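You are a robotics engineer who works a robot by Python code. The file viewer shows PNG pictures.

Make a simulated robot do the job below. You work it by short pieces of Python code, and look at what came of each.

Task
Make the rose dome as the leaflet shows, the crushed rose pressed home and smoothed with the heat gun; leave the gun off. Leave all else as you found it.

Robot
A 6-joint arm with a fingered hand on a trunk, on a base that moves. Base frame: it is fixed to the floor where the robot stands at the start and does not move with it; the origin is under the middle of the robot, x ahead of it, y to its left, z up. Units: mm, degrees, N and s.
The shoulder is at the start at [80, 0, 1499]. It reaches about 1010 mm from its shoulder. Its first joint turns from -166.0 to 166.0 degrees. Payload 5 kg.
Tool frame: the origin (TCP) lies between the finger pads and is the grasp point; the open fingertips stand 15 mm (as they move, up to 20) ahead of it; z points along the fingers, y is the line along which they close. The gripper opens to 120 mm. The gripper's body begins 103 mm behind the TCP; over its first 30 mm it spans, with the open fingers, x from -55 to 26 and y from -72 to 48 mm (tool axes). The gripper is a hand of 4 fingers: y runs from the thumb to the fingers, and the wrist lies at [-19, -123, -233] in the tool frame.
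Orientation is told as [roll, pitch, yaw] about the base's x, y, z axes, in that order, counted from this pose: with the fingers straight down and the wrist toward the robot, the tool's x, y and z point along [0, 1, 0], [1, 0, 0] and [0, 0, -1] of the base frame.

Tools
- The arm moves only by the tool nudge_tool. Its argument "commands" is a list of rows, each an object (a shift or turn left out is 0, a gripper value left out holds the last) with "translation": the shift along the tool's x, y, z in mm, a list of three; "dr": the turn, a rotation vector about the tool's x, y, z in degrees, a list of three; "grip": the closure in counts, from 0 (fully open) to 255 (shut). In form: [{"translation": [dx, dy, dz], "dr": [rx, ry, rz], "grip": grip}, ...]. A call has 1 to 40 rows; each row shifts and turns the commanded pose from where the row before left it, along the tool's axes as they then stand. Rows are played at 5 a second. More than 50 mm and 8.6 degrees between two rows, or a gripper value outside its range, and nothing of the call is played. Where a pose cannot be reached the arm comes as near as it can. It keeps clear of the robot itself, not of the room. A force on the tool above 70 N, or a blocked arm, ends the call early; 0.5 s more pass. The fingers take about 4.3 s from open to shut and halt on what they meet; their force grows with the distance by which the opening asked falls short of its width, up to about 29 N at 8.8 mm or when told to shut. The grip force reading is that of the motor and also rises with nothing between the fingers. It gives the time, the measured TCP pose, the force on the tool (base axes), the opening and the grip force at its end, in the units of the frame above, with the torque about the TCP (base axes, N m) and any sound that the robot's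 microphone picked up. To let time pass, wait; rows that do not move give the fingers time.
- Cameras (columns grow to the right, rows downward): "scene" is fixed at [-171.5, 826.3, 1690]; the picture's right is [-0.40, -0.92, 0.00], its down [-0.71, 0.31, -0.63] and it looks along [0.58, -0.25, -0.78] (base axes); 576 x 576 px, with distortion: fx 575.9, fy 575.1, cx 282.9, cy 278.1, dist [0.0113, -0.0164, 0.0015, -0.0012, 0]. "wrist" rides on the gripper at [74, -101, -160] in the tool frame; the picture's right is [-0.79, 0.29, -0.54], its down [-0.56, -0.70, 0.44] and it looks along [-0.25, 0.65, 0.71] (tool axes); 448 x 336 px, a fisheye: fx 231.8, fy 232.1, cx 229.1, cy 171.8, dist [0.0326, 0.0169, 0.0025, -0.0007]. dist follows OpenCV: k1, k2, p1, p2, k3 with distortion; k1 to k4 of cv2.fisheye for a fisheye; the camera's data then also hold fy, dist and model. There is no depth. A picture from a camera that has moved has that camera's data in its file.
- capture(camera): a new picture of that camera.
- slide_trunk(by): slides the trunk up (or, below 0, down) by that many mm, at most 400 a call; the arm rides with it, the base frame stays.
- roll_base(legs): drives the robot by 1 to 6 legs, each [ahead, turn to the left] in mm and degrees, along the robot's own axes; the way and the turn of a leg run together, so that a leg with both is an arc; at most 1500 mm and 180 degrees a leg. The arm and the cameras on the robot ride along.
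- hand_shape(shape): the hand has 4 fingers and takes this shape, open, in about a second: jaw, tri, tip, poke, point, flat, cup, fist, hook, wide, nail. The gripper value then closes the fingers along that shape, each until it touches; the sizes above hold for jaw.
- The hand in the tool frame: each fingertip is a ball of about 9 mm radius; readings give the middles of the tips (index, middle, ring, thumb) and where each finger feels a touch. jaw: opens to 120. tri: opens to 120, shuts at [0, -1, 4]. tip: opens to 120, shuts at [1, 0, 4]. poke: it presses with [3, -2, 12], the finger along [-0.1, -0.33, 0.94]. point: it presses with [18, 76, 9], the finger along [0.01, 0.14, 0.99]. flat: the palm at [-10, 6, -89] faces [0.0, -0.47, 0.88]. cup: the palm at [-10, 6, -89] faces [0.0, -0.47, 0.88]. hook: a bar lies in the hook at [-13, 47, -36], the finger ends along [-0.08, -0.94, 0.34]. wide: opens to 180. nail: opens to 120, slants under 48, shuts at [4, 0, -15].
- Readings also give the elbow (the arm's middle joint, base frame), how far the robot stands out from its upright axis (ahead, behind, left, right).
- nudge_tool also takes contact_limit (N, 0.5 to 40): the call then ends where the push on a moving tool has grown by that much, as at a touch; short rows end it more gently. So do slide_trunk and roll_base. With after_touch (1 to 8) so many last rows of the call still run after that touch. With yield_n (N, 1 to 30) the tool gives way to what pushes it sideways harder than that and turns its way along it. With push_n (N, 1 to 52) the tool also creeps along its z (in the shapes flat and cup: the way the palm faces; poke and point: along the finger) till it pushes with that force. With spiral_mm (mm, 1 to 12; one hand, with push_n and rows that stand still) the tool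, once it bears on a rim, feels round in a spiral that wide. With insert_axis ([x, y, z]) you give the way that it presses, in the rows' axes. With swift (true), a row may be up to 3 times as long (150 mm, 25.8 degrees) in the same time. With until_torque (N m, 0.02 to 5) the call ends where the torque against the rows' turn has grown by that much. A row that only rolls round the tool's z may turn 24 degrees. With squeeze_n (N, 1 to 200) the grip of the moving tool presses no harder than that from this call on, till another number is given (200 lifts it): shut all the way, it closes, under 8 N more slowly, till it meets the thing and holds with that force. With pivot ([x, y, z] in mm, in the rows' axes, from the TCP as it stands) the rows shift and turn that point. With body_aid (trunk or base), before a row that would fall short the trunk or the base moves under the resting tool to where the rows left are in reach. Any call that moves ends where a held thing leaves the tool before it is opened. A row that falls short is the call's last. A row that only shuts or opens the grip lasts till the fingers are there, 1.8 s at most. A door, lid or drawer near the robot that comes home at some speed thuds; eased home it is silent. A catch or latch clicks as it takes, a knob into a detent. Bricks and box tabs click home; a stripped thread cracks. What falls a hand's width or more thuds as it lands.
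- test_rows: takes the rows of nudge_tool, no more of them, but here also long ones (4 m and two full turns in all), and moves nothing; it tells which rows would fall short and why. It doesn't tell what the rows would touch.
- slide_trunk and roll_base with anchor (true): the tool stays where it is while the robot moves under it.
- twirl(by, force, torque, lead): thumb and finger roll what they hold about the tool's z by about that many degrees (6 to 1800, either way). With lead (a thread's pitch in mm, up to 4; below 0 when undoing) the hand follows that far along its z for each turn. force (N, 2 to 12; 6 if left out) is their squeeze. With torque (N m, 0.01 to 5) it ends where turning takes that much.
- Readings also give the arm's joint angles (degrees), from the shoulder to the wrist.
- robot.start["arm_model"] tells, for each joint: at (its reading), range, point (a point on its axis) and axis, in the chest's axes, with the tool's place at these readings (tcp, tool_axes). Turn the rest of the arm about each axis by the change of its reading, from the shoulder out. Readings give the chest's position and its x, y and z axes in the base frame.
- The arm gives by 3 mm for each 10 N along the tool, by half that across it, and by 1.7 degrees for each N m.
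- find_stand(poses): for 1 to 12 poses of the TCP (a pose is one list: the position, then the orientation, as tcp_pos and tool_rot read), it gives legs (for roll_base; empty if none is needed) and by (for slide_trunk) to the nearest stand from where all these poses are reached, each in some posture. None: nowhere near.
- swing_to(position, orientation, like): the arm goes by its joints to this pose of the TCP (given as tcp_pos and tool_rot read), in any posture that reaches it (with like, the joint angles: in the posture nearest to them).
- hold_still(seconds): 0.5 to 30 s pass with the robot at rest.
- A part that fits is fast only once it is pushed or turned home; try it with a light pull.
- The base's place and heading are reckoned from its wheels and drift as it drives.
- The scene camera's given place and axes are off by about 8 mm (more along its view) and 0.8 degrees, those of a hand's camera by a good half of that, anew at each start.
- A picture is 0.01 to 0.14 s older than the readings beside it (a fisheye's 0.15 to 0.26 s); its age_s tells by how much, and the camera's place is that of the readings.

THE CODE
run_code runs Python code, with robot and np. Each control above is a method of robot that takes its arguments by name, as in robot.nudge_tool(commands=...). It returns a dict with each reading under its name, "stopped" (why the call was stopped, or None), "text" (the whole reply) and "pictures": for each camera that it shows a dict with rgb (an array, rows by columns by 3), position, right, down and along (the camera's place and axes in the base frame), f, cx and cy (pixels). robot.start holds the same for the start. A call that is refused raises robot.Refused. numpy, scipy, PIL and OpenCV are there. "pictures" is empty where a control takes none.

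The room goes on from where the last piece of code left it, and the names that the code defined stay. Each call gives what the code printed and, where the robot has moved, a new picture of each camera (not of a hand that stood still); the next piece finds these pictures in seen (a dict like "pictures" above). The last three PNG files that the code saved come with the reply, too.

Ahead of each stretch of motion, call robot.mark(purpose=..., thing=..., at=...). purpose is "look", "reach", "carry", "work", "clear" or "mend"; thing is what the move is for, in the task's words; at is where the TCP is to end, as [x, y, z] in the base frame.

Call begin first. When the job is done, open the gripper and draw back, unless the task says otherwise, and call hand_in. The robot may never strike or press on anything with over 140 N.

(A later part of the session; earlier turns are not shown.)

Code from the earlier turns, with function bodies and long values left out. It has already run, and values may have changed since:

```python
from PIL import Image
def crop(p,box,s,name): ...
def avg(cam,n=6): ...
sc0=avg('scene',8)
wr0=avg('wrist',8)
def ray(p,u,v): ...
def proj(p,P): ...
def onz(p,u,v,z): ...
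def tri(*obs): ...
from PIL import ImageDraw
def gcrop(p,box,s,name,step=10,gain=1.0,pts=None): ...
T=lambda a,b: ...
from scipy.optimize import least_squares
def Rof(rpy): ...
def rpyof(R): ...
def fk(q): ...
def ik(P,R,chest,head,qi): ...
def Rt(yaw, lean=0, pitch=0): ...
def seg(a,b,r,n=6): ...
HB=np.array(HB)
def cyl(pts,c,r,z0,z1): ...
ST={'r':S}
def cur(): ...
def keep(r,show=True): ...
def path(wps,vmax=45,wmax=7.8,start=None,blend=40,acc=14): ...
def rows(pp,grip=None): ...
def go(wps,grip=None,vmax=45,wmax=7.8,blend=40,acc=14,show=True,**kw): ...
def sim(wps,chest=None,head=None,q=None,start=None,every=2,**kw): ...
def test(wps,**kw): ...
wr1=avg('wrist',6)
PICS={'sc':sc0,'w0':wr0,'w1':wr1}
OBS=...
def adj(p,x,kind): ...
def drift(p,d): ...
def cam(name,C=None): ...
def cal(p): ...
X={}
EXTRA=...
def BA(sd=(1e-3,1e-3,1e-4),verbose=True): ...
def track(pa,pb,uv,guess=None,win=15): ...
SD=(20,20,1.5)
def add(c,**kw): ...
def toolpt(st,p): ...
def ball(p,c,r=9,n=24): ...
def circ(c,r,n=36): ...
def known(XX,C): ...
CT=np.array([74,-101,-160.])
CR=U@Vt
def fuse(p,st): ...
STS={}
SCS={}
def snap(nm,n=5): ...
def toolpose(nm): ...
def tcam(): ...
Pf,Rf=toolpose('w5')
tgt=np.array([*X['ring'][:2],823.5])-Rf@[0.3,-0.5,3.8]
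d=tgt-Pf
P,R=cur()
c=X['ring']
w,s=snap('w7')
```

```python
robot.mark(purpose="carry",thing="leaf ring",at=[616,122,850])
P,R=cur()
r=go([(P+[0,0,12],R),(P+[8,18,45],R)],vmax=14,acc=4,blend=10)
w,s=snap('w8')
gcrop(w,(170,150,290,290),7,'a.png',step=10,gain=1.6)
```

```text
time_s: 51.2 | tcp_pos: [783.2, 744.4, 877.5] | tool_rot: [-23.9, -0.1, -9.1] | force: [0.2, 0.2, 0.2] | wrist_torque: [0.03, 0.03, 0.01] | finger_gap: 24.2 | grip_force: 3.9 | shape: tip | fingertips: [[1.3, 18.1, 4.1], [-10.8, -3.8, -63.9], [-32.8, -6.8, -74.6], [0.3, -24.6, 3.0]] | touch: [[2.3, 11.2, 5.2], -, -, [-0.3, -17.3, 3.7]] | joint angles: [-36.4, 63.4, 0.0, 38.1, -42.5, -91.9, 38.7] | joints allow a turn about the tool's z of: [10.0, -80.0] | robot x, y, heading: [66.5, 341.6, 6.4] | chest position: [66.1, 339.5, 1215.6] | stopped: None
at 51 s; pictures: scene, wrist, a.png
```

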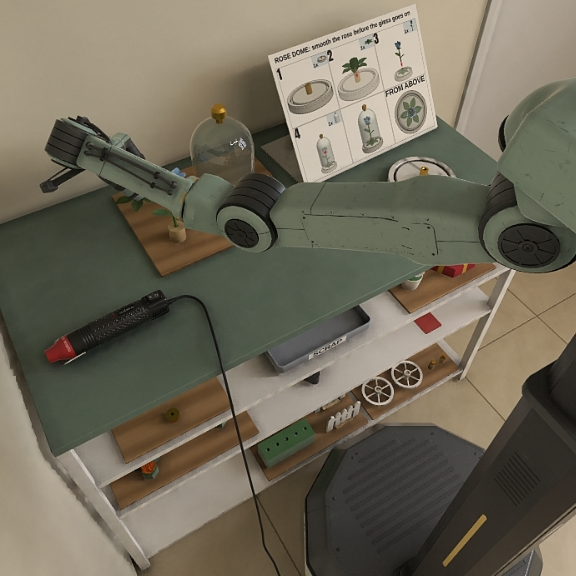

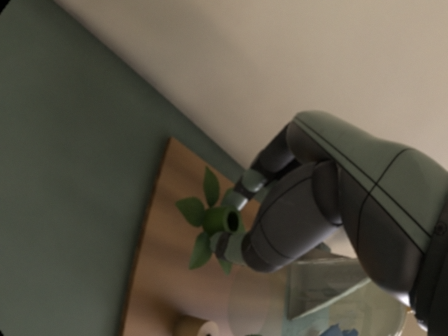

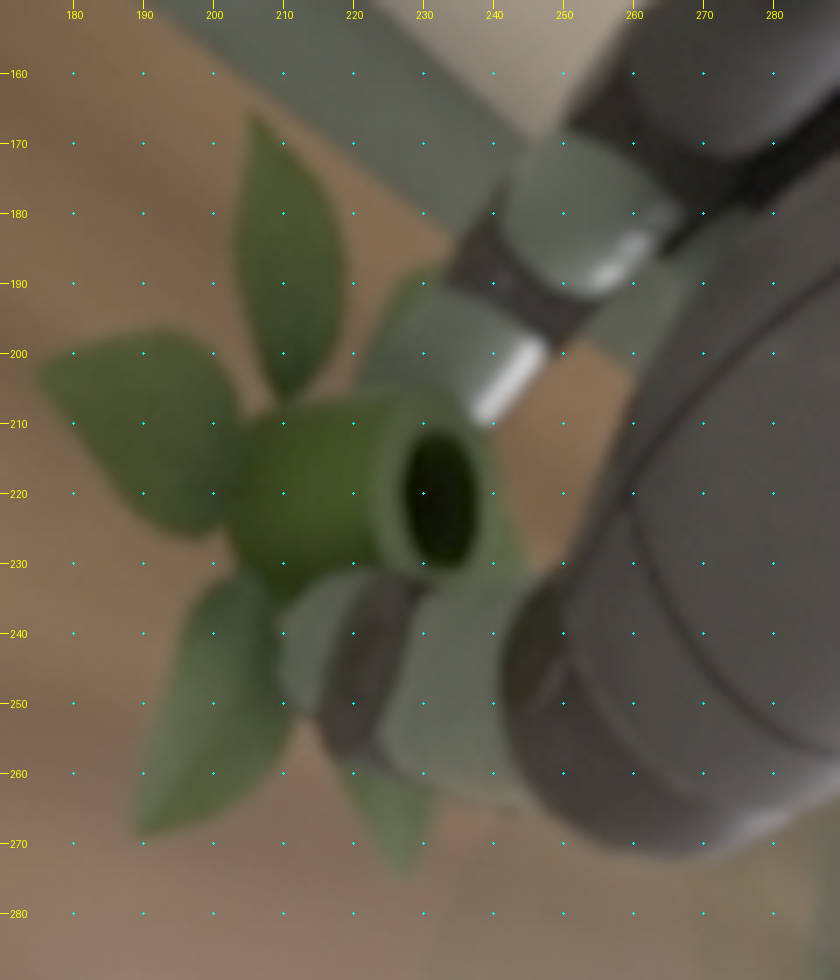

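```python
def draw(P,R,chest,q=None,extra=None,img=None):
    q,e,pts=ik(P,R,np.array(chest),6.4,ST['r']['joint angles'] if q is None else q)
    c=cam('sc');im=Image.fromarray((img or sc0)['rgb']).convert('RGBA');ov=Image.new('RGBA',im.size,(0,0,0,0));d=ImageDraw.Draw(ov)
    B=np.vstack([np.c_[HB[:,:3]@R.T+P,HB[:,3]],seg(pts[1],pts[3],55,20),seg(pts[3],pts[5],42,20)])
    for b in B:
        u,v=proj(c,b[:3])[0];rr=b[3]*576/((b[:3]-c['position'])@c['along']);d.ellipse([u-rr,v-rr,u+rr,v+rr],fill=(255,0,0,110))
    print(q.round(),round(e,1),pts[3].round(),pts[5].round())
    return np.array(Image.alpha_composite(im,ov).convert('RGB'))
ims=[draw(np.array([616,122,880.]),Rt(y,24),(66,338,1445))[:330,230:] for y in (-30,0,30)]
Image.fromarray(np.hstack(ims)).save('a.png')
```

```text
[ 20.   5.   0. 101. -30. -75.   8.] 0.0 [ 220.  329. 1043.] [ 548.  250. 1101.]
[ 29.   0.   0. 107.  -4. -64. -31.] 0.0 [ 184.  331. 1038.] [ 493.  199. 1101.]
[ 40.   2.   0. 104.  25. -71. -73.] 0.0 [ 192.  315. 1040.] [ 471.  127. 1101.]
at 51 s; pictures: a.png
```

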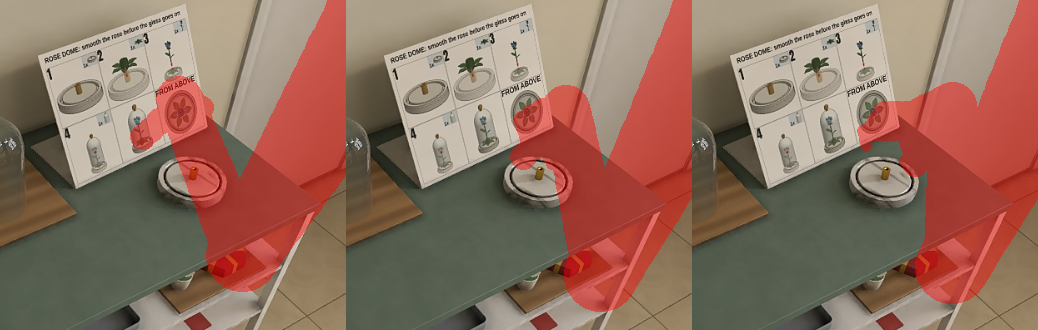

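```python
r=keep(robot.slide_trunk(by=215))
A=[((570,540,1070),Rt(5,24)),((570,250,1040),Rt(22,24)),((612,125,1000),Rt(30,24))]
sim(A,every=3);test(A)
r=go(A,blend=120)
w,s=snap('w9')
gcrop(w,(0,0,448,336),2.6,'a.png',step=50,gain=1.2,pts=proj(cal(w),list(X.values())))
gcrop(s,(360,60,500,220),6,'b.png',step=10,gain=1.3)
```

```text
time_s: 54.6 | tcp_pos: [783.4, 744.3, 1091.6] | tool_rot: [-23.9, -0.1, -9.1] | force: [0.5, -0.6, -0.4] | wrist_torque: [0.01, -0.02, 0.01] | finger_gap: 24.3 | grip_force: 3.3 | shape: tip | fingertips: [[1.3, 18.1, 4.1], [-10.8, -3.8, -63.9], [-32.8, -6.8, -74.6], [1.3, -25.1, 2.8]] | touch: [[1.9, 10.7, 5.2], -, -, [0.9, -16.2, 2.7]] | joint angles: [-36.4, 63.3, 0.0, 38.1, -42.4, -91.8, 38.7] | robot x, y, heading: [66.5, 341.6, 6.4] | chest position: [66.0, 339.8, 1429.4] | stopped: None
0 [ 783.  744. 1092.] q [-37.  63.  39. -42. -92.  38.] err 0.0 elbow [ 424.  608. 1280.] wrist [ 674.  839. 1312.]
3 [ 725.  688. 1086.] q [ -36.   45.   74.  -43. -103.   23.] err 0.0 elbow [ 378.  563. 1171.] wrist [ 609.  776. 1306.]
6 [ 631.  599. 1076.] q [ -36.   27.  108.  -43. -110.    8.] err 0.0 elbow [ 308.  495. 1084.] wrist [ 507.  674. 1297.]
9 [ 570.  495. 1065.] q [ -29.   12.  131.  -37. -110.   -4.] err 0.0 elbow [ 245.  419. 1039.] wrist [ 438.  555. 1286.]
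12 [ 570.  366. 1052.] q [  -5.    2.  141.  -17. -102.  -21.] err 0.0 elbow [ 201.  360. 1025.] wrist [ 431.  408. 1273.]
15 [ 575.  238. 1035.] q [ 23.   1. 138.   8. -97. -44.] err 0.0 elbow [ 192.  334. 1024.] wrist [ 432.  261. 1256.]
18 [ 608.  137. 1004.] q [ 39.   8. 123.  22. -93. -61.] err 0.0 elbow [ 225.  297. 1032.] wrist [ 463.  144. 1225.]
19 [ 612.  125. 1000.] q [ 41.   9. 121.  24. -92. -63.] err 0.0 elbow [ 230.  291. 1034.] wrist [ 467.  130. 1221.]
every row is in reach
fingertips at the last pose, as now bent (base frame): [[629.0, 133.0, 995.0], [602.0, 136.0, 1063.0], [607.0, 120.0, 1082.0], [592.0, 111.0, 997.0]]
time_s: 58.9 | tcp_pos: [612.5, 124.0, 999.6] | tool_rot: [-23.7, 0.0, 29.9] | force: [1.1, -0.1, 0.8] | wrist_torque: [-0.01, -0.01, -0.02] | finger_gap: 24.0 | grip_force: 3.5 | shape: tip | fingertips: [[0.8, 17.8, 5.5], [-10.9, -4.1, -69.3], [-32.5, -4.6, -77.8], [0.6, -25.5, 3.4]] | touch: [[1.4, 10.4, 4.6], -, -, [-1.3, -17.2, 3.4]] | joint angles: [40.7, 9.2, 0.0, 120.4, 23.7, -92.2, -63.2] | joints allow a turn about the tool's z of: [150.0, -40.0] | robot x, y, heading: [66.5, 341.6, 6.4] | chest position: [66.0, 339.3, 1429.4] | stopped: None
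at 59 s; pictures: scene, wrist, a.png, b.png
```

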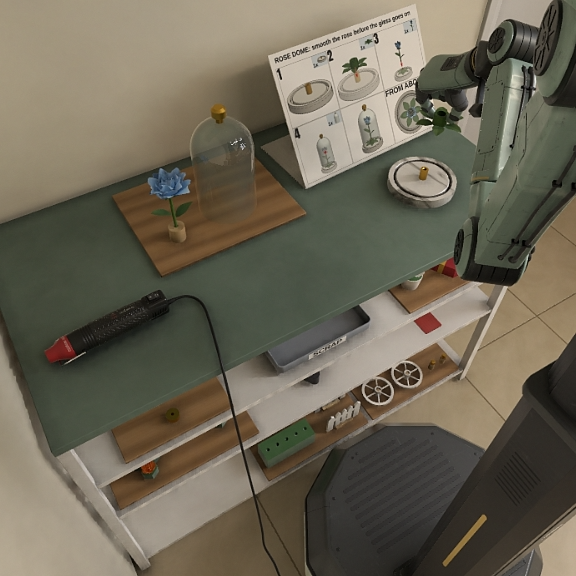

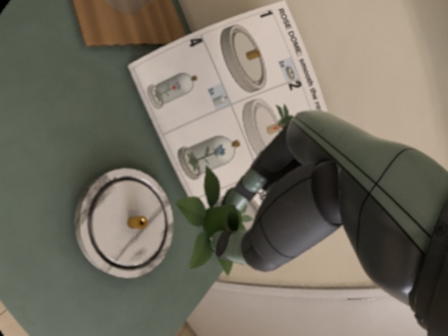

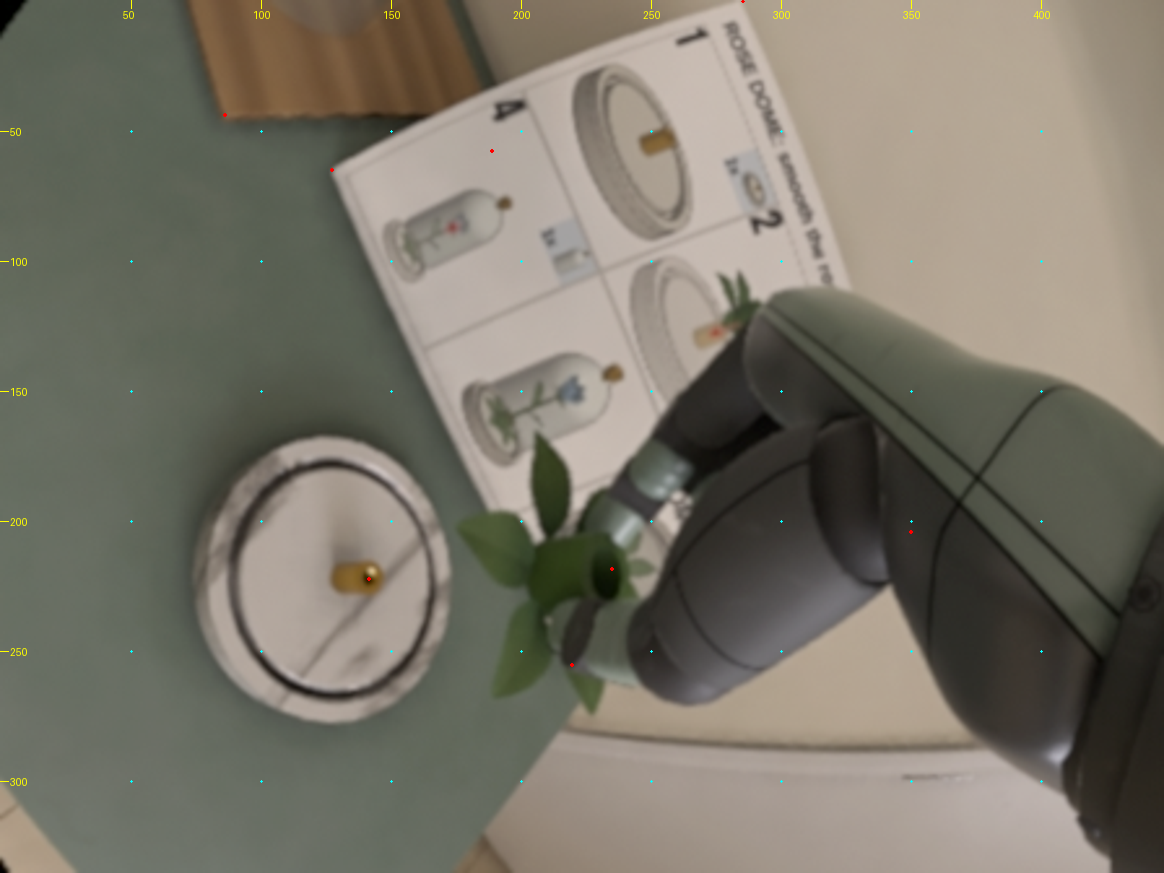

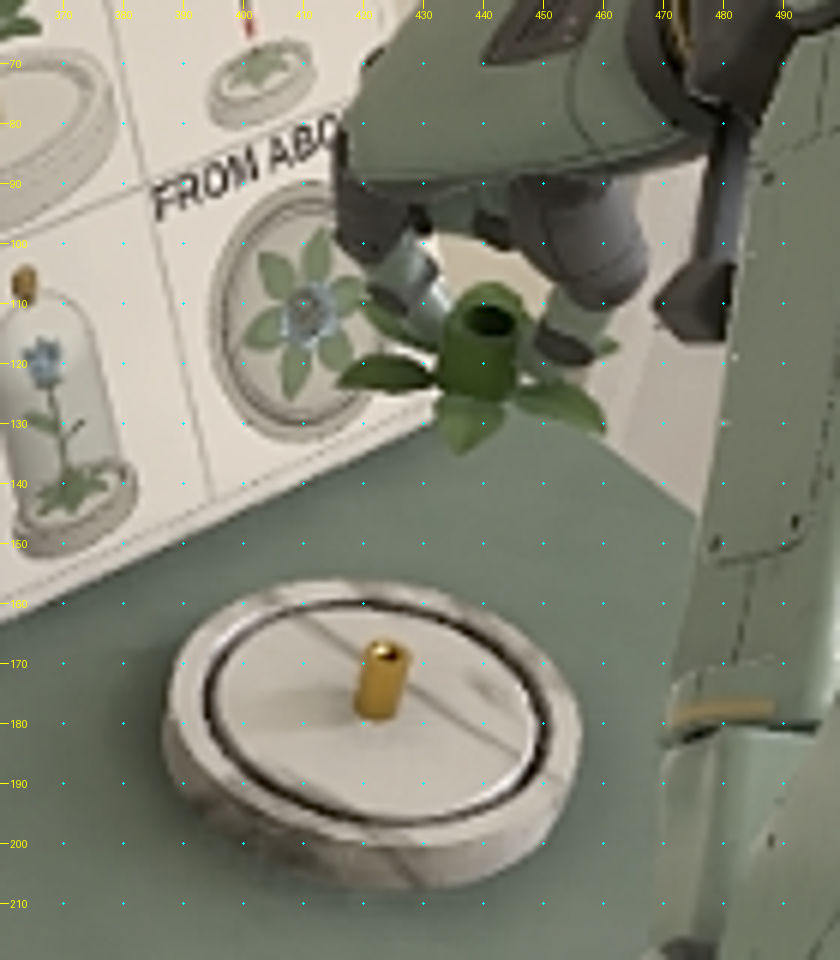

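```python
from scipy.ndimage import map_coordinates, gaussian_filter1d
def samp(p,uv): return np.stack([map_coordinates(p['rgb'][:,:,k].astype(float),[uv[:,1],uv[:,0]],order=3,mode='nearest') for k in range(3)],1)
def groove(p,c,z,r0=62,span=7,ang=None):
    pts=[];g=p['rgb'].astype(float).mean(2)
    for t in np.radians(np.arange(0,360,5) if ang is None else ang):
        rs=np.arange(r0-span,r0+span,.1);P=np.c_[c[0]+rs*np.cos(t),c[1]+rs*np.sin(t),z+0*rs];uv=proj(p,P)
        v=map_coordinates(g,[uv[:,1],uv[:,0]],order=1,mode='nearest');v=gaussian_filter1d(v,6);i=v.argmin()
        if 10<i<len(rs)-10 and min(v[:i].max(),v[i:].max())>v[i]*1.3: pts.append(P[i,:2])
    pts=np.array(pts);r=least_squares(lambda x:np.hypot(*(pts-x[:2]).T)-x[2],[c[0],c[1],r0],loss='soft_l1',f_scale=.3)
    return r.x.round(2),len(pts),round(float(np.std(r.fun)),2)
for nm in('sc','w9','w2'): print(nm,groove(cam(nm),X['tube'],822))
def blob(p,uv,rad,thr):
    g=p['rgb'].astype(float).mean(2);v,u=np.mgrid[:g.shape[0],:g.shape[1]];m=np.hypot(u-uv[0],v-uv[1])<rad
    lo=g[m].min();wt=np.clip((thr-g)/(thr-lo)*2,0,1)*m;return (round((u*wt).sum()/wt.sum(),2),round((v*wt).sum()/wt.sum(),2))
print([blob(PICS[n],(232.6,221),11,25) for n in('w7','w8','w9')],blob(s,(441,113),5,25))
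c=X['tube']
gcrop(w,(115,200,160,245),20,'a.png',step=5,gain=1.2,pts=proj(cal(w),np.vstack([circ(c,8),circ(c-[0,0,25],8)])))
gcrop(w,(70,0,300,130),5,'b.png',step=10,gain=1.2)
gcrop(sc0,(260,40,380,195),7,'c.png',step=10,gain=1.0)
```

```text
sc (array([612.07, 123.87,  64.01]), 57, 0.57)
w9 (array([614.12, 122.33,  63.79]), 72, 0.32)
w2 (array([618.82, 126.53,  68.59]), 6, 0.5)
[(np.float64(232.63), np.float64(221.35)), (np.float64(232.36), np.float64(221.03)), (np.float64(232.57), np.float64(222.41))] (np.float64(441.4), np.float64(113.14))
at 59 s; pictures: a.png, b.png, c.png
```

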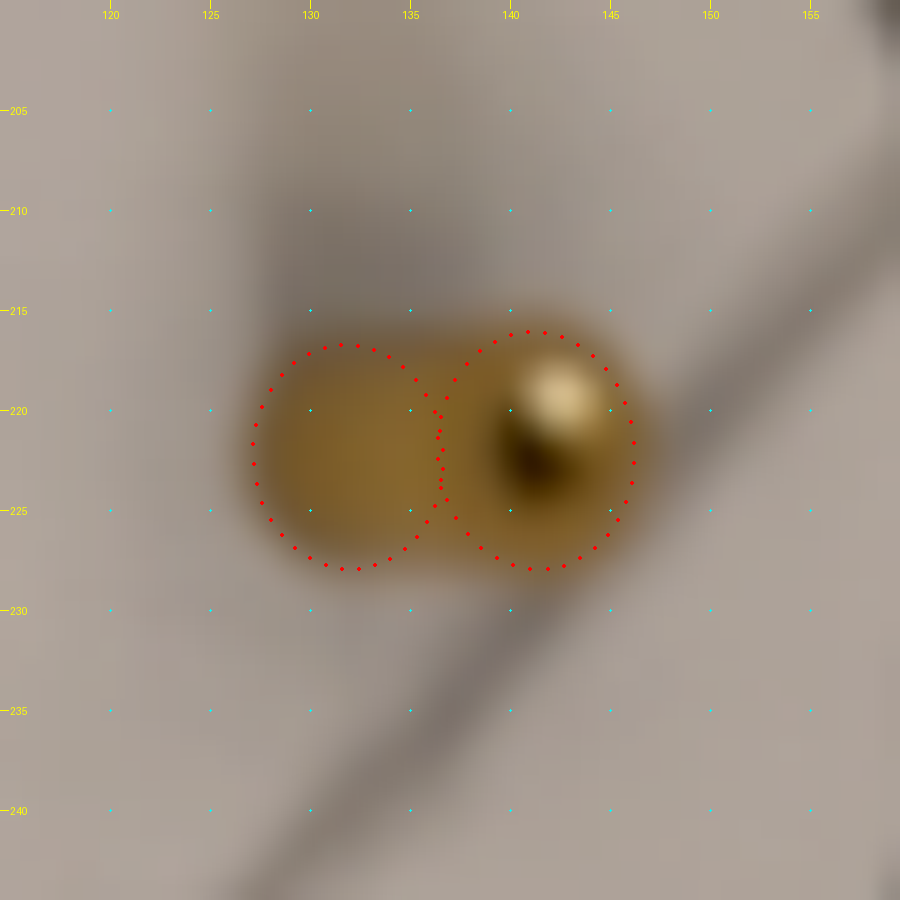

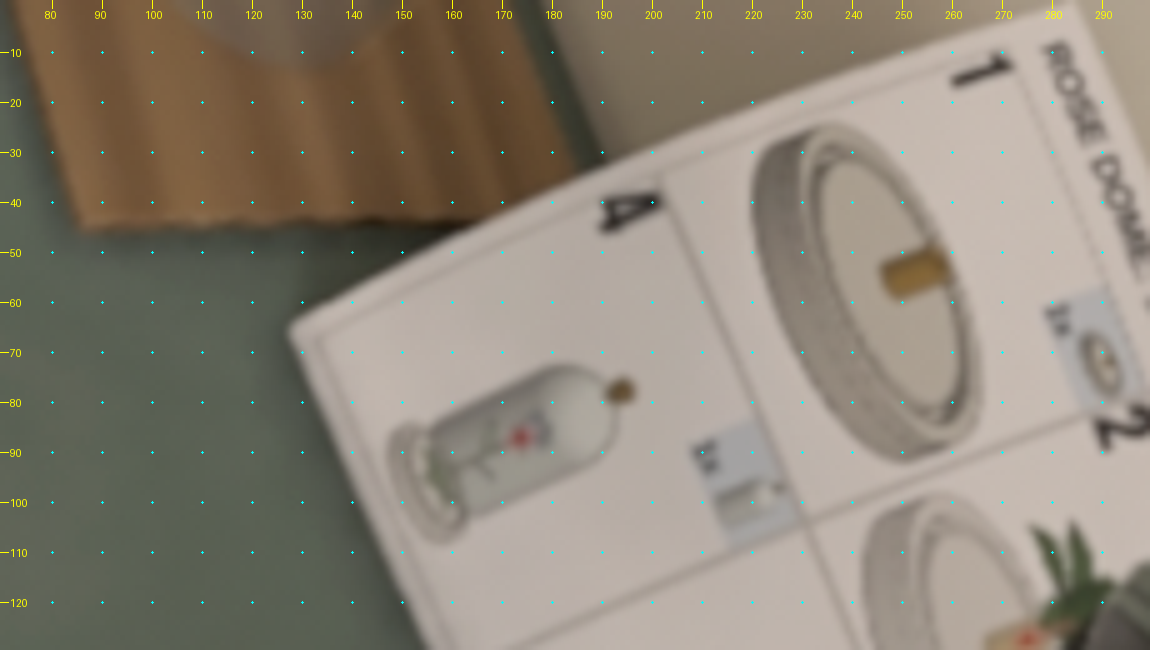

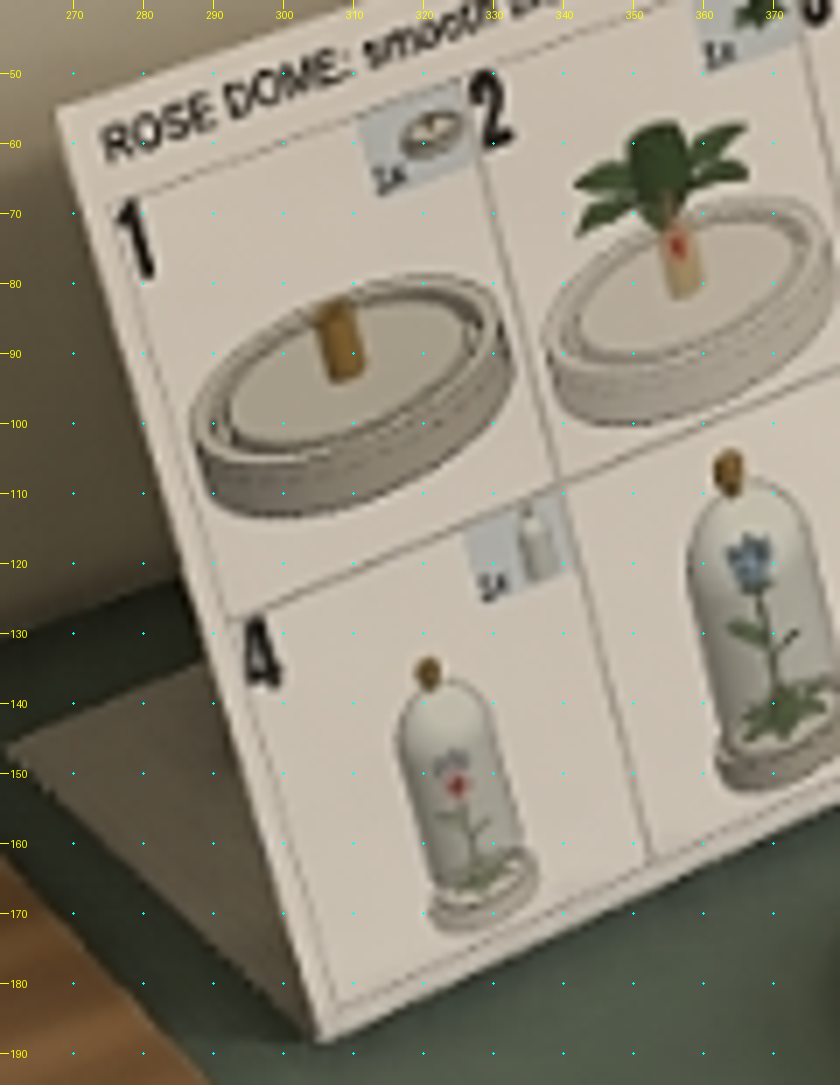

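```python
add('w9',tube=(141.6,221.8,.3),tubeb=(131.8,222.1,.4),bFR=(85.3,45),lBL=(126.7,65.5),lTL=(284.5,-.3,1),d4=(193.8,77.7,.3),r4=(173.5,86.9,.3),r2=(274.8,127.2,.3),d5=(235.3,143.2))
add('sc',d4=(320.8,135.6,.3),r4=(324.7,151.5,.3),r2=(356.2,74.6,.3),d5=(363.6,107),tubeb=(422.1,177.2),lTL=(267.3,55.3),lBL=(305.5,188.6))
EXTRA.append(lambda X,C:(X['tube'][:2]-X['tubeb'][:2])/.2)
BA(SD)
# ring top centre in the tool frame
Rg=Rof(STS['w7']['tool_rot']);up=Rg.T@[0,0,1]
o,dv=ray(tcam(),232.55,221.1)
for h in(-1,0,1): print(h,o+dv*(h-o@up)/(dv@up),'pinch level',o+dv*(h-o@up)/(dv@up)-up*(4+h))
```

```text
sc {'bFR': [0.6, 0.7]}
w0 {}
w1 {}
w2 {}
w3 {'bBL': [-0.2, 0.7], 'lBL': [-0.9, -0.1], 'knob': [0.8, 0.4], 'hold': [0.0, 1.2]}
w4 {'knob': [-0.1, -0.8]}
w5 {'lBL': [-0.3, 0.8]}
w9 {}
s [ -0.71   5.32 -21.44   0.6    0.     0.39] 
w [-1.98 -0.   -6.99 -0.33 -0.4  -0.07] [0.9  0.98 2.   0.12 0.13 0.11] 
d [-16.22  -4.45   0.42]
bFL [583.4 758.8 804.3] [1.6 1.4 1.3]
bBL [863.2 797.6 804.3] [1.5 1.4 1.4]
bFR [631.7 411.1 804.4] [1.8 1.5 1.4]
tFL [ 293.2 1021.2  798.6] [2.8 2.  2.7]
lBL [708.2 376.6 801.1] [1.8 1.5 1.6]
lTL [ 856.7  404.8 1064.4] [2.7 1.4 1.9]
lTR [ 935.8   -8.7 1061.8] [7.7 5.6 4.2]
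lBR [787.9 -36.2 801.1] [2.6 2.8 1.6]
lrose [811.   39.3 853.9] [4.1 4.2 3.6]
knob [ 729.7  561.6 1047.9] [1.7 1.4 1.5]
tube [615.6 122.9 847. ] [1.8 1.2 2.1]
ring [775.2 725.4 830.9] [1.4 1.3 1.4]
hold [674.  696.4 840.7] [1.5 1.3 1.3]
swI [504.8 796.  846.2] [2.3 1.5 3.4]
swO [507.  784.1 844. ] [2.3 1.4 3.5]
logo [492.1 869.3 841.6] [2.1 1.6 2.9]
lfoot [898.8 414.8 799.3] [2.7 2.2 2.9]
lf1 [818.1 758.7 813.9] [2.7 2.8 4.3]
lf2 [769.1 779.3 812.3] [2.1 2.8 4.9]
lf3 [724.8 745.5 811.6] [1.6 3.2 4.6]
lf4 [732.2 693.1 813.3] [1.7 3.6 4. ]
tubeb [615.6 122.9 820.9] [1.8 1.2 2.4]
d4 [771.  311.8 889.1] [1.9 1.2 1.6]
r4 [752.8 308.7 855.2] [1.9 1.2 1.7]
r2 [844.3 189.2 973.8] [2.5 1.2 1.7]
d5 [807.2 182.1 907.7] [3.3 1.5 2.4]
-1 [-1.1809614  -3.60408196  1.61023945] pinch level [ 0.03446151 -3.60931794  4.35299714]
0 [-0.52309    -4.4631879   0.22328126] pinch level [ 1.09747388 -4.47016921  3.88029151]
1 [ 0.13478141 -5.32229383 -1.16367694] pinch level [ 2.16048626 -5.33102048  3.40758588]
at 59 s; pictures: none, as the robot has not moved
```

```python
RTOP=np.array([-1.2,-3.6,1.6]);RBOT=RTOP-26*up
Pf,Rf=toolpose('w9');P,R=cur()
d=X['tube']+[0,0,32]-(Pf+Rf@RBOT);print(d,Rf@up)
r=go([(P+d,R)],vmax=25,acc=8)
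w,s=snap('w10')
c=X['tube'];P,R=cur()
ov=np.vstack([circ(c,8.6),circ(c-[0,0,26],8.6),circ(P+R@RTOP,9.3),circ(P+R@RBOT,14.3)])
gcrop(w,(150,180,250,270),10,'a.png',step=5,gain=1.5,pts=proj(cal(w),ov))
gcrop(s,(400,125,460,190),14,'b.png',step=5,gain=1.5,pts=proj(cal(s),ov))
```

```text
[  5.54861068   2.42335079 -93.76918322] [ 0.00317926 -0.00217251  0.99999259]
time_s: 60.5 | tcp_pos: [618.9, 125.4, 906.1] | tool_rot: [-23.8, 0.0, 29.9] | force: [0.2, 0.2, -1.0] | wrist_torque: [0.0, 0.0, -0.03] | finger_gap: 25.2 | grip_force: 3.7 | shape: tip | fingertips: [[1.9, 18.1, 5.0], [-10.7, -3.0, -67.4], [-33.4, -6.7, -74.4], [0.6, -25.5, 3.4]] | touch: [[1.9, 11.4, 6.1], -, -, [0.2, -17.9, 4.5]] | joint angles: [39.8, 4.0, 0.0, 109.6, 23.6, -77.2, -68.9] | joints allow a turn about the tool's z of: [170.0, -70.0] | robot x, y, heading: [66.5, 341.6, 6.4] | chest position: [64.5, 338.6, 1429.9] | stopped: None
at 61 s; pictures: scene, wrist, a.png, b.png
```

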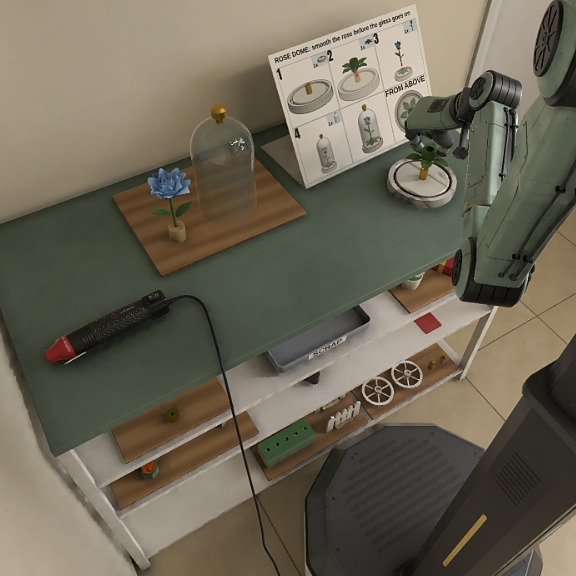

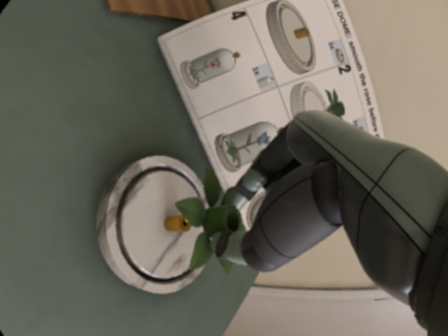

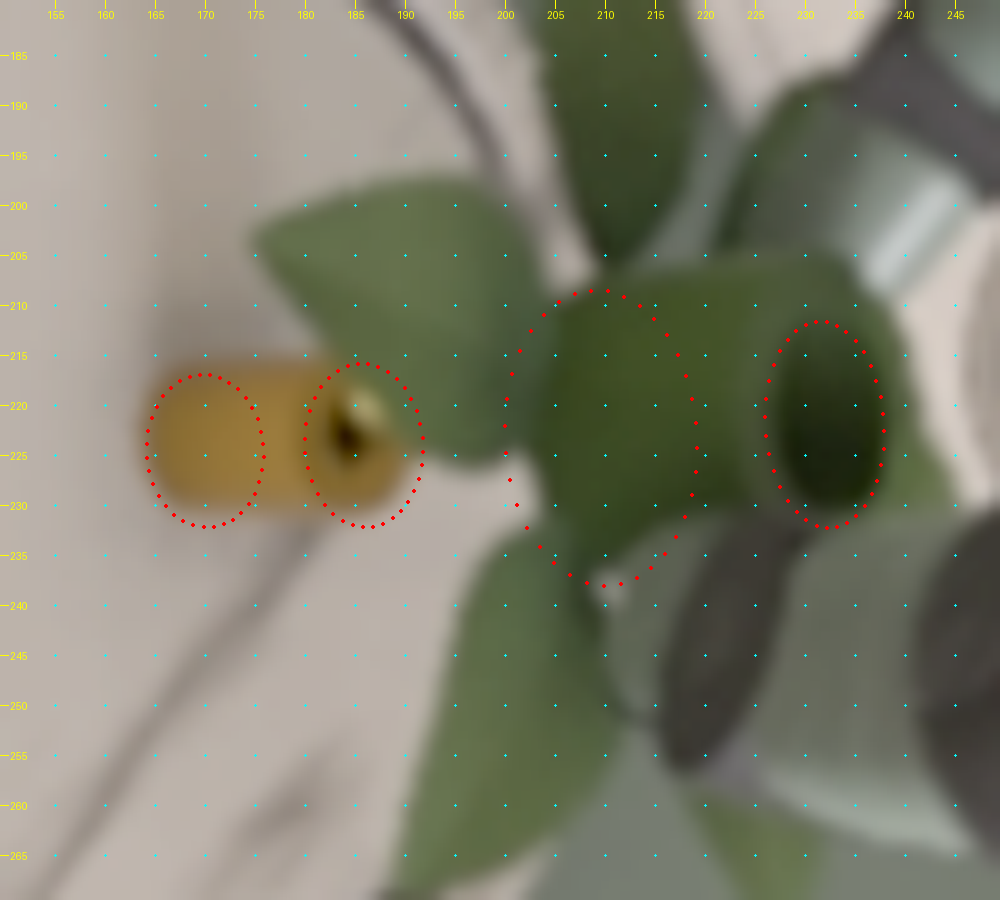

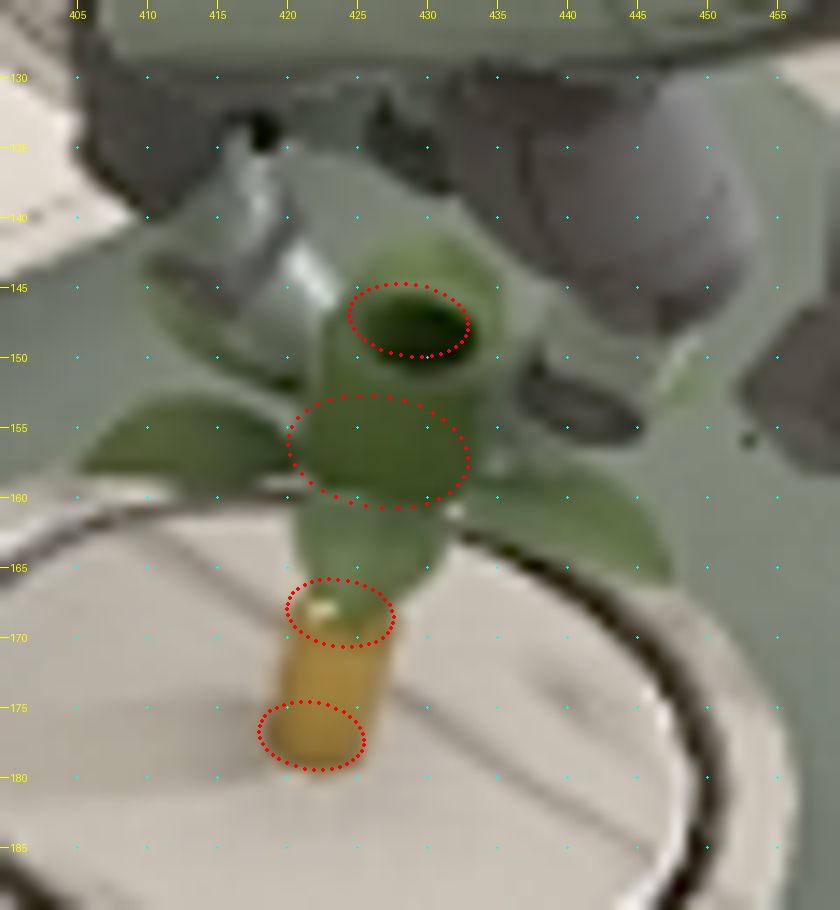

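```python
def autotrack(src,dst,names,win=9,sg=.4):
    for n in names:
        g=proj(cal(PICS[dst]),X[n])[0];uv=track(PICS[src],PICS[dst],OBS[n][src][:2],g,win);OBS[n][dst]=(*uv,sg);print(n,np.round(g,1),np.round(uv,1))
autotrack('w9','w10',['d4','r4','lBL','bFR'])
add('w10',tube=(184.7,222.7,.4),tubeb=(169.3,223.4,.5),rt10=(232.55,221.1,.3));add('w9',rt9=(232.55,221.1,.3))
add('sc',rt10=(429.1,148.3,.3),rt9=(441.1,113,.3))
def tp(nm,C):
    q=adj(PICS[nm],C['n'].get(nm,np.zeros(6)),0);R=np.stack([q['right'],q['down'],q['along']],1)@CR.T
    return q['position']-R@CT,R
def inhand(XX,C):
    a=[(lambda P,R:R.T@(XX[n]-P))(*tp(w_,C)) for n,w_ in(('rt9','w9'),('rt10','w10'))]
    return np.r_[(a[0]-a[1])/.1,(a[0]-RTOP)/1.]
EXTRA.append(inhand)
BA(SD)
for nm in('sc','w9','w10'): print(nm,groove(cam(nm),X['tube'],X['tubeb'][2]))
print(X['tube']-X['rt10'],toolpose('w10')[0])
```

```text
d4 [237.5  54.5] [236.1  54.6]
r4 [213.3  64. ] [211.8  64.2]
lBL [156.6  37.9] [156.   38.3]
bFR [110.7   8.2] [110.1  10.4]
sc {'bFR': [0.9, 0.8], 'tube': [0.1, 0.6], 'rt10': [0.2, -0.9]}
w0 {'tFL': [0.9, -0.2]}
w1 {'bBL': [0.0, 0.6]}
w2 {}
w3 {'bBL': [-0.1, 0.8], 'lBL': [-0.8, -0.1], 'knob': [0.7, 0.4], 'hold': [-0.0, 1.3]}
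w4 {'lBL': [0.2, -0.7], 'knob': [0.2, -1.0]}
w5 {'lBL': [-0.1, 0.7]}
w9 {}
w10 {'bFR': [0.0, -0.9]}
s [ -2.95   1.   -19.5    0.43   0.1    0.33] 
w [-1.85  0.56 -5.99 -0.25 -0.41  0.02] [0.72 0.81 1.77 0.11 0.11 0.09] 
d [-15.42  -5.24   0.5 ]
bFL [584.5 758.5 803.4] [1.4 1.2 1.2]
bBL [864.2 797.1 803.5] [1.3 1.2 1.3]
bFR [633.1 410.3 803.3] [1.5 1.3 1.2]
tFL [ 294.8 1020.4  797.9] [2.6 1.8 2.6]
lBL [709.4 376.7 800.5] [1.5 1.2 1.3]
lTL [ 858.1  405.2 1063.5] [2.6 1.4 1.7]
lTR [ 937.7   -7.7 1060.4] [7.4 5.4 4. ]
lBR [788.9 -35.3 800.5] [2.3 2.4 1.4]
lrose [811.3  40.9 853.9] [4.  4.1 3.5]
knob [ 730.4  561.8 1047.4] [1.6 1.3 1.4]
tube [616.4 123.6 846.1] [1.6 1.  1.6]
ring [775.8 725.2 830.5] [1.2 1.2 1.3]
hold [674.8 696.1 840.2] [1.3 1.2 1.2]
swI [505.1 795.4 847.2] [2.2 1.3 3.4]
swO [507.3 783.5 845. ] [2.2 1.3 3.5]
logo [492.5 868.5 842.3] [2.  1.5 2.9]
lfoot [899.6 415.  798.4] [2.6 2.1 2.8]
lf1 [818.8 758.2 813.4] [2.6 2.7 4.2]
lf2 [769.8 778.8 811.8] [2.  2.7 4.9]
lf3 [725.5 745.1 811.2] [1.4 3.1 4.5]
lf4 [732.9 692.7 812.8] [1.5 3.5 4. ]
tubeb [616.4 123.6 820.5] [1.6 1.  1.8]
d4 [772.6 312.2 887.8] [1.5 1.  1.3]
r4 [754.2 309.1 853.9] [1.5 1.  1.3]
r2 [847.2 189.1 972.1] [2.1 1.1 1.5]
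d5 [809.8 182.  905.9] [3.  1.3 2.2]
rt10 [616.6 122.7 906.4] [1.  0.8 0.9]
rt9 [609.7 120.7 998.7] [0.9 0.8 0.9]
sc (array([614.89, 123.75,  63.96]), 72, 0.61)
w9 (array([615.01, 122.83,  63.96]), 72, 0.32)
w10 (array([615.27, 124.19,  63.41]), 54, 0.42)
[ -0.16797508   0.90638983 -60.25891512] [619.26225932 125.86919299 907.1461874 ]
at 61 s; pictures: none, as the robot has not moved
```

```python
P,R=cur()
def wrows(ds,R=None,**kw):
    R=cur()[1] if R is None else R
    return [dict(translation=(R.T@np.array(d,float)).round(3).tolist(),**kw) for d in ds]
Rf=toolpose('w10')[1]
r=keep(robot.nudge_tool(commands=wrows([(-.3,.7,-5)]+[(0,0,-5)]*4+[(0,0,-3)]+[(0,0,-1.5)]*8+[(0,0,-2.5)]*6+[(0,0,-1.5)]*4,Rf),contact_limit=2.5))
w,s=snap('w11')
c=X['tube'];P,R=cur()
ov=np.vstack([circ(c,8.6),circ(c-[0,0,26],8.6)])
gcrop(w,(160,160,270,280),8,'a.png',step=10,gain=1.5,pts=proj(cal(w),ov))
gcrop(s,(390,135,460,210),12,'b.png',step=5,gain=1.5)
```

```text
time_s: 66.1 | tcp_pos: [618.4, 125.0, 847.8] | tool_rot: [-23.8, 0.0, 29.8] | force: [-0.3, 0.1, 1.1] | wrist_torque: [0.02, -0.03, -0.01] | finger_gap: 24.2 | grip_force: 3.9 | shape: tip | fingertips: [[1.9, 18.1, 5.0], [-11.6, -2.8, -65.9], [-33.4, -6.7, -74.4], [0.6, -25.5, 3.4]] | touch: [[2.2, 11.0, 4.0], -, -, [-0.3, -16.5, 3.2]] | joint angles: [39.9, 2.2, 0.0, 101.5, 25.0, -68.2, -73.2] | joints allow a turn about the tool's z of: [200.0, -100.0] | robot x, y, heading: [66.5, 341.6, 6.4] | chest position: [64.1, 338.9, 1429.9] | stopped in row 24: the force on the tool changed by as much as was asked; the commanded pose now lies on the row's line, as far along as the tool got | stopped: stopped in row 24: the force on the tool changed by as much as was asked; the commanded pose now lies on the row's line, as far along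 as the tool got
at 66 s; pictures: scene, wrist, a.png, b.png
```

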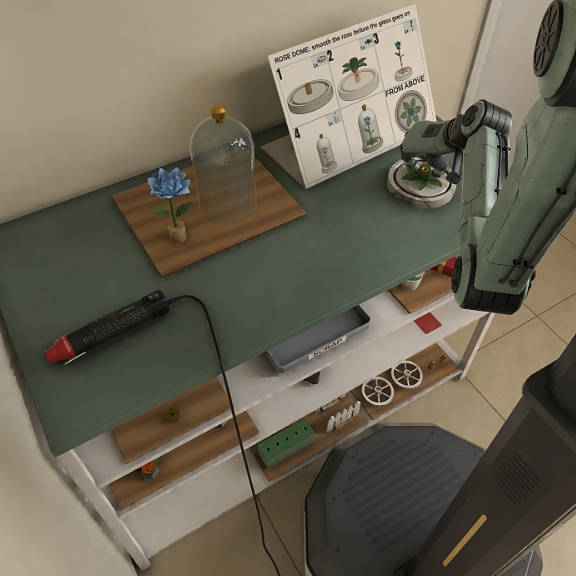

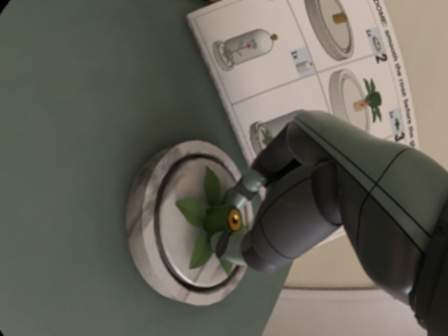

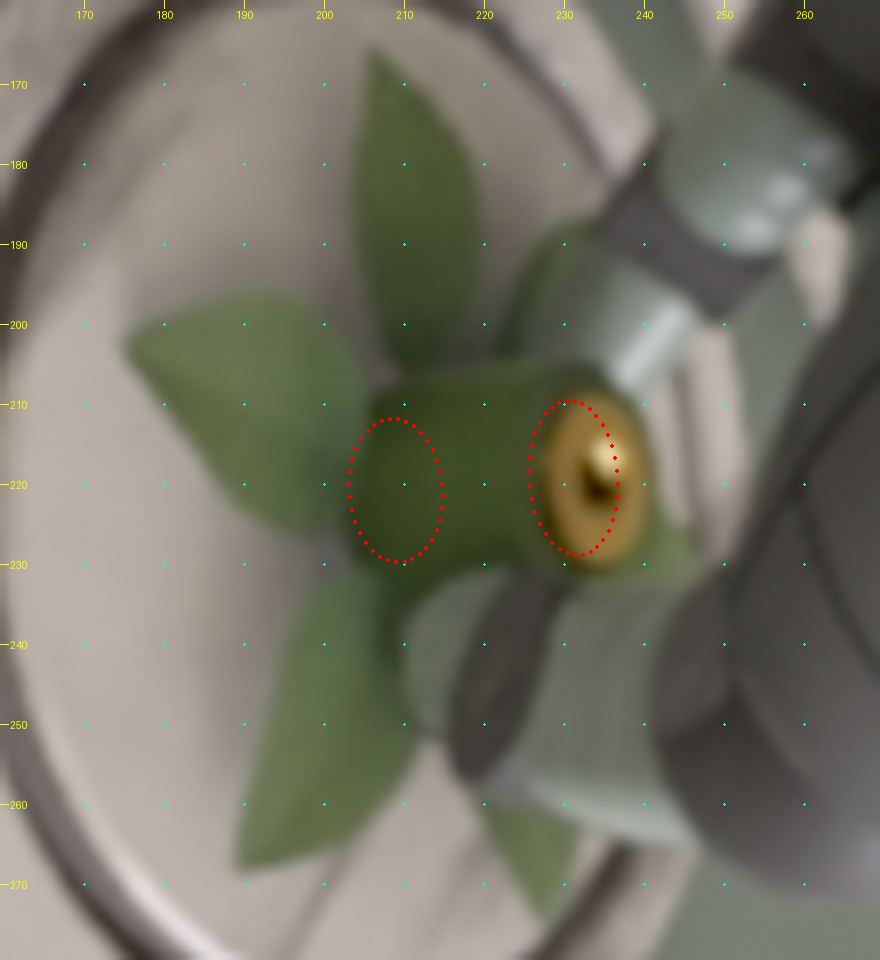

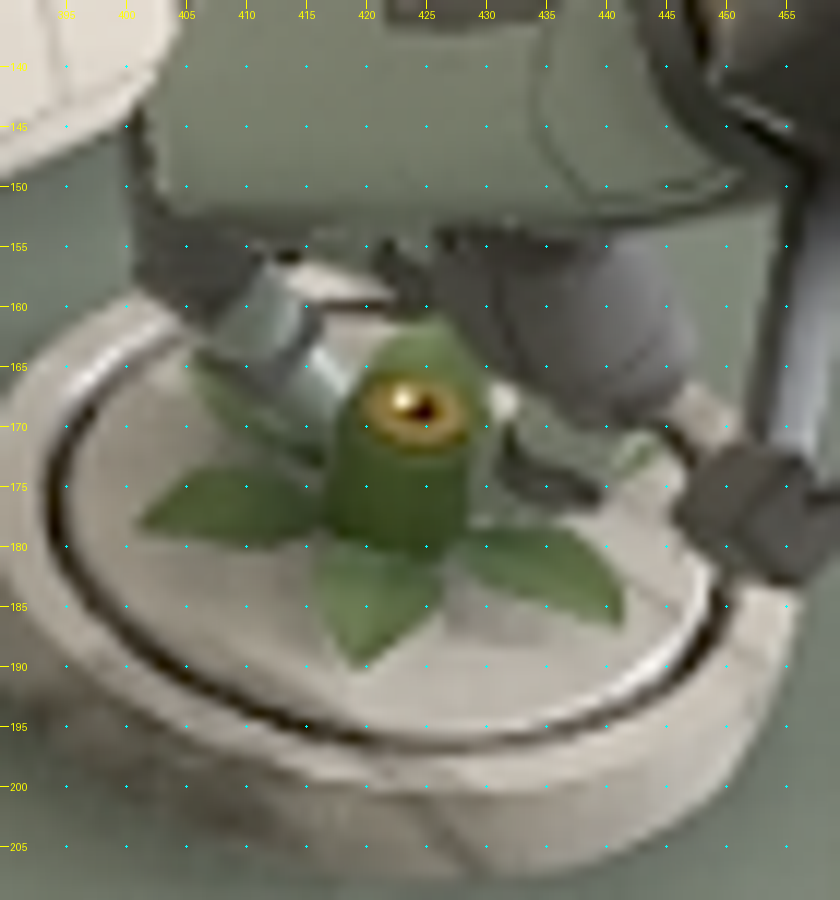

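```python
h=X['hold']
def zon(nm,uv,c=h):
    o,d=ray(cam(nm),*uv);t=((c[:2]-o[:2])@d[:2])/(d[:2]@d[:2]);p=o+d*t;return p.round(1)
print('leafR root',zon('sc',(174,217.5)),zon('w1',(180.5,143)),zon('w4',(171,323)))
print('leafL root',zon('sc',(172.5,216)),zon('w1',(184,140)))
print('leafR tip',tri((cam('sc'),192,201),(cam('w1'),203,152),(cam('w4'),209,327)))
print('leafL tip',tri((cam('sc'),150,213),(cam('w1'),171,120),(cam('w3'),76.5,285)))
print('stem vis top',zon('sc',(170,198)),zon('w1',(194,133)),zon('w0',(255.5,30)),zon('w0',(249,39)))
ax=np.array([[*h[:2],z] for z in range(800,990,10)])
gcrop(wr0,(225,5,280,65),16,'a.png',step=10,gain=1.5,pts=proj(cam('w0'),ax))
gcrop(wr1,(150,90,240,170),11,'b.png',step=10,gain=1.5,pts=proj(cam('w1'),ax))
gcrop(SCS['w10'],(140,160,200,250),11,'c.png',step=10,gain=1.5,pts=proj(cam('sc'),ax))
```

```text
leafR root [674.8 695.8 862.4] [674.6 694.6 866.1] [674.7 696.1 870.6]
leafL root [675.1 698.2 867.3] [674.7 694.7 880. ]
leafR tip (array([680. , 651.4, 888.4]), [0.6, 1.4, 0.8])
leafL tip (array([666.9, 741.6, 900.6]), [0.5, 0.5, 0.1])
stem vis top [674.8 695.7 916.9] [674.4 693.  914. ] [674.9 695.  927.4] [674.9 693.  884.4]
at 66 s; pictures: a.png, b.png, c.png
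```

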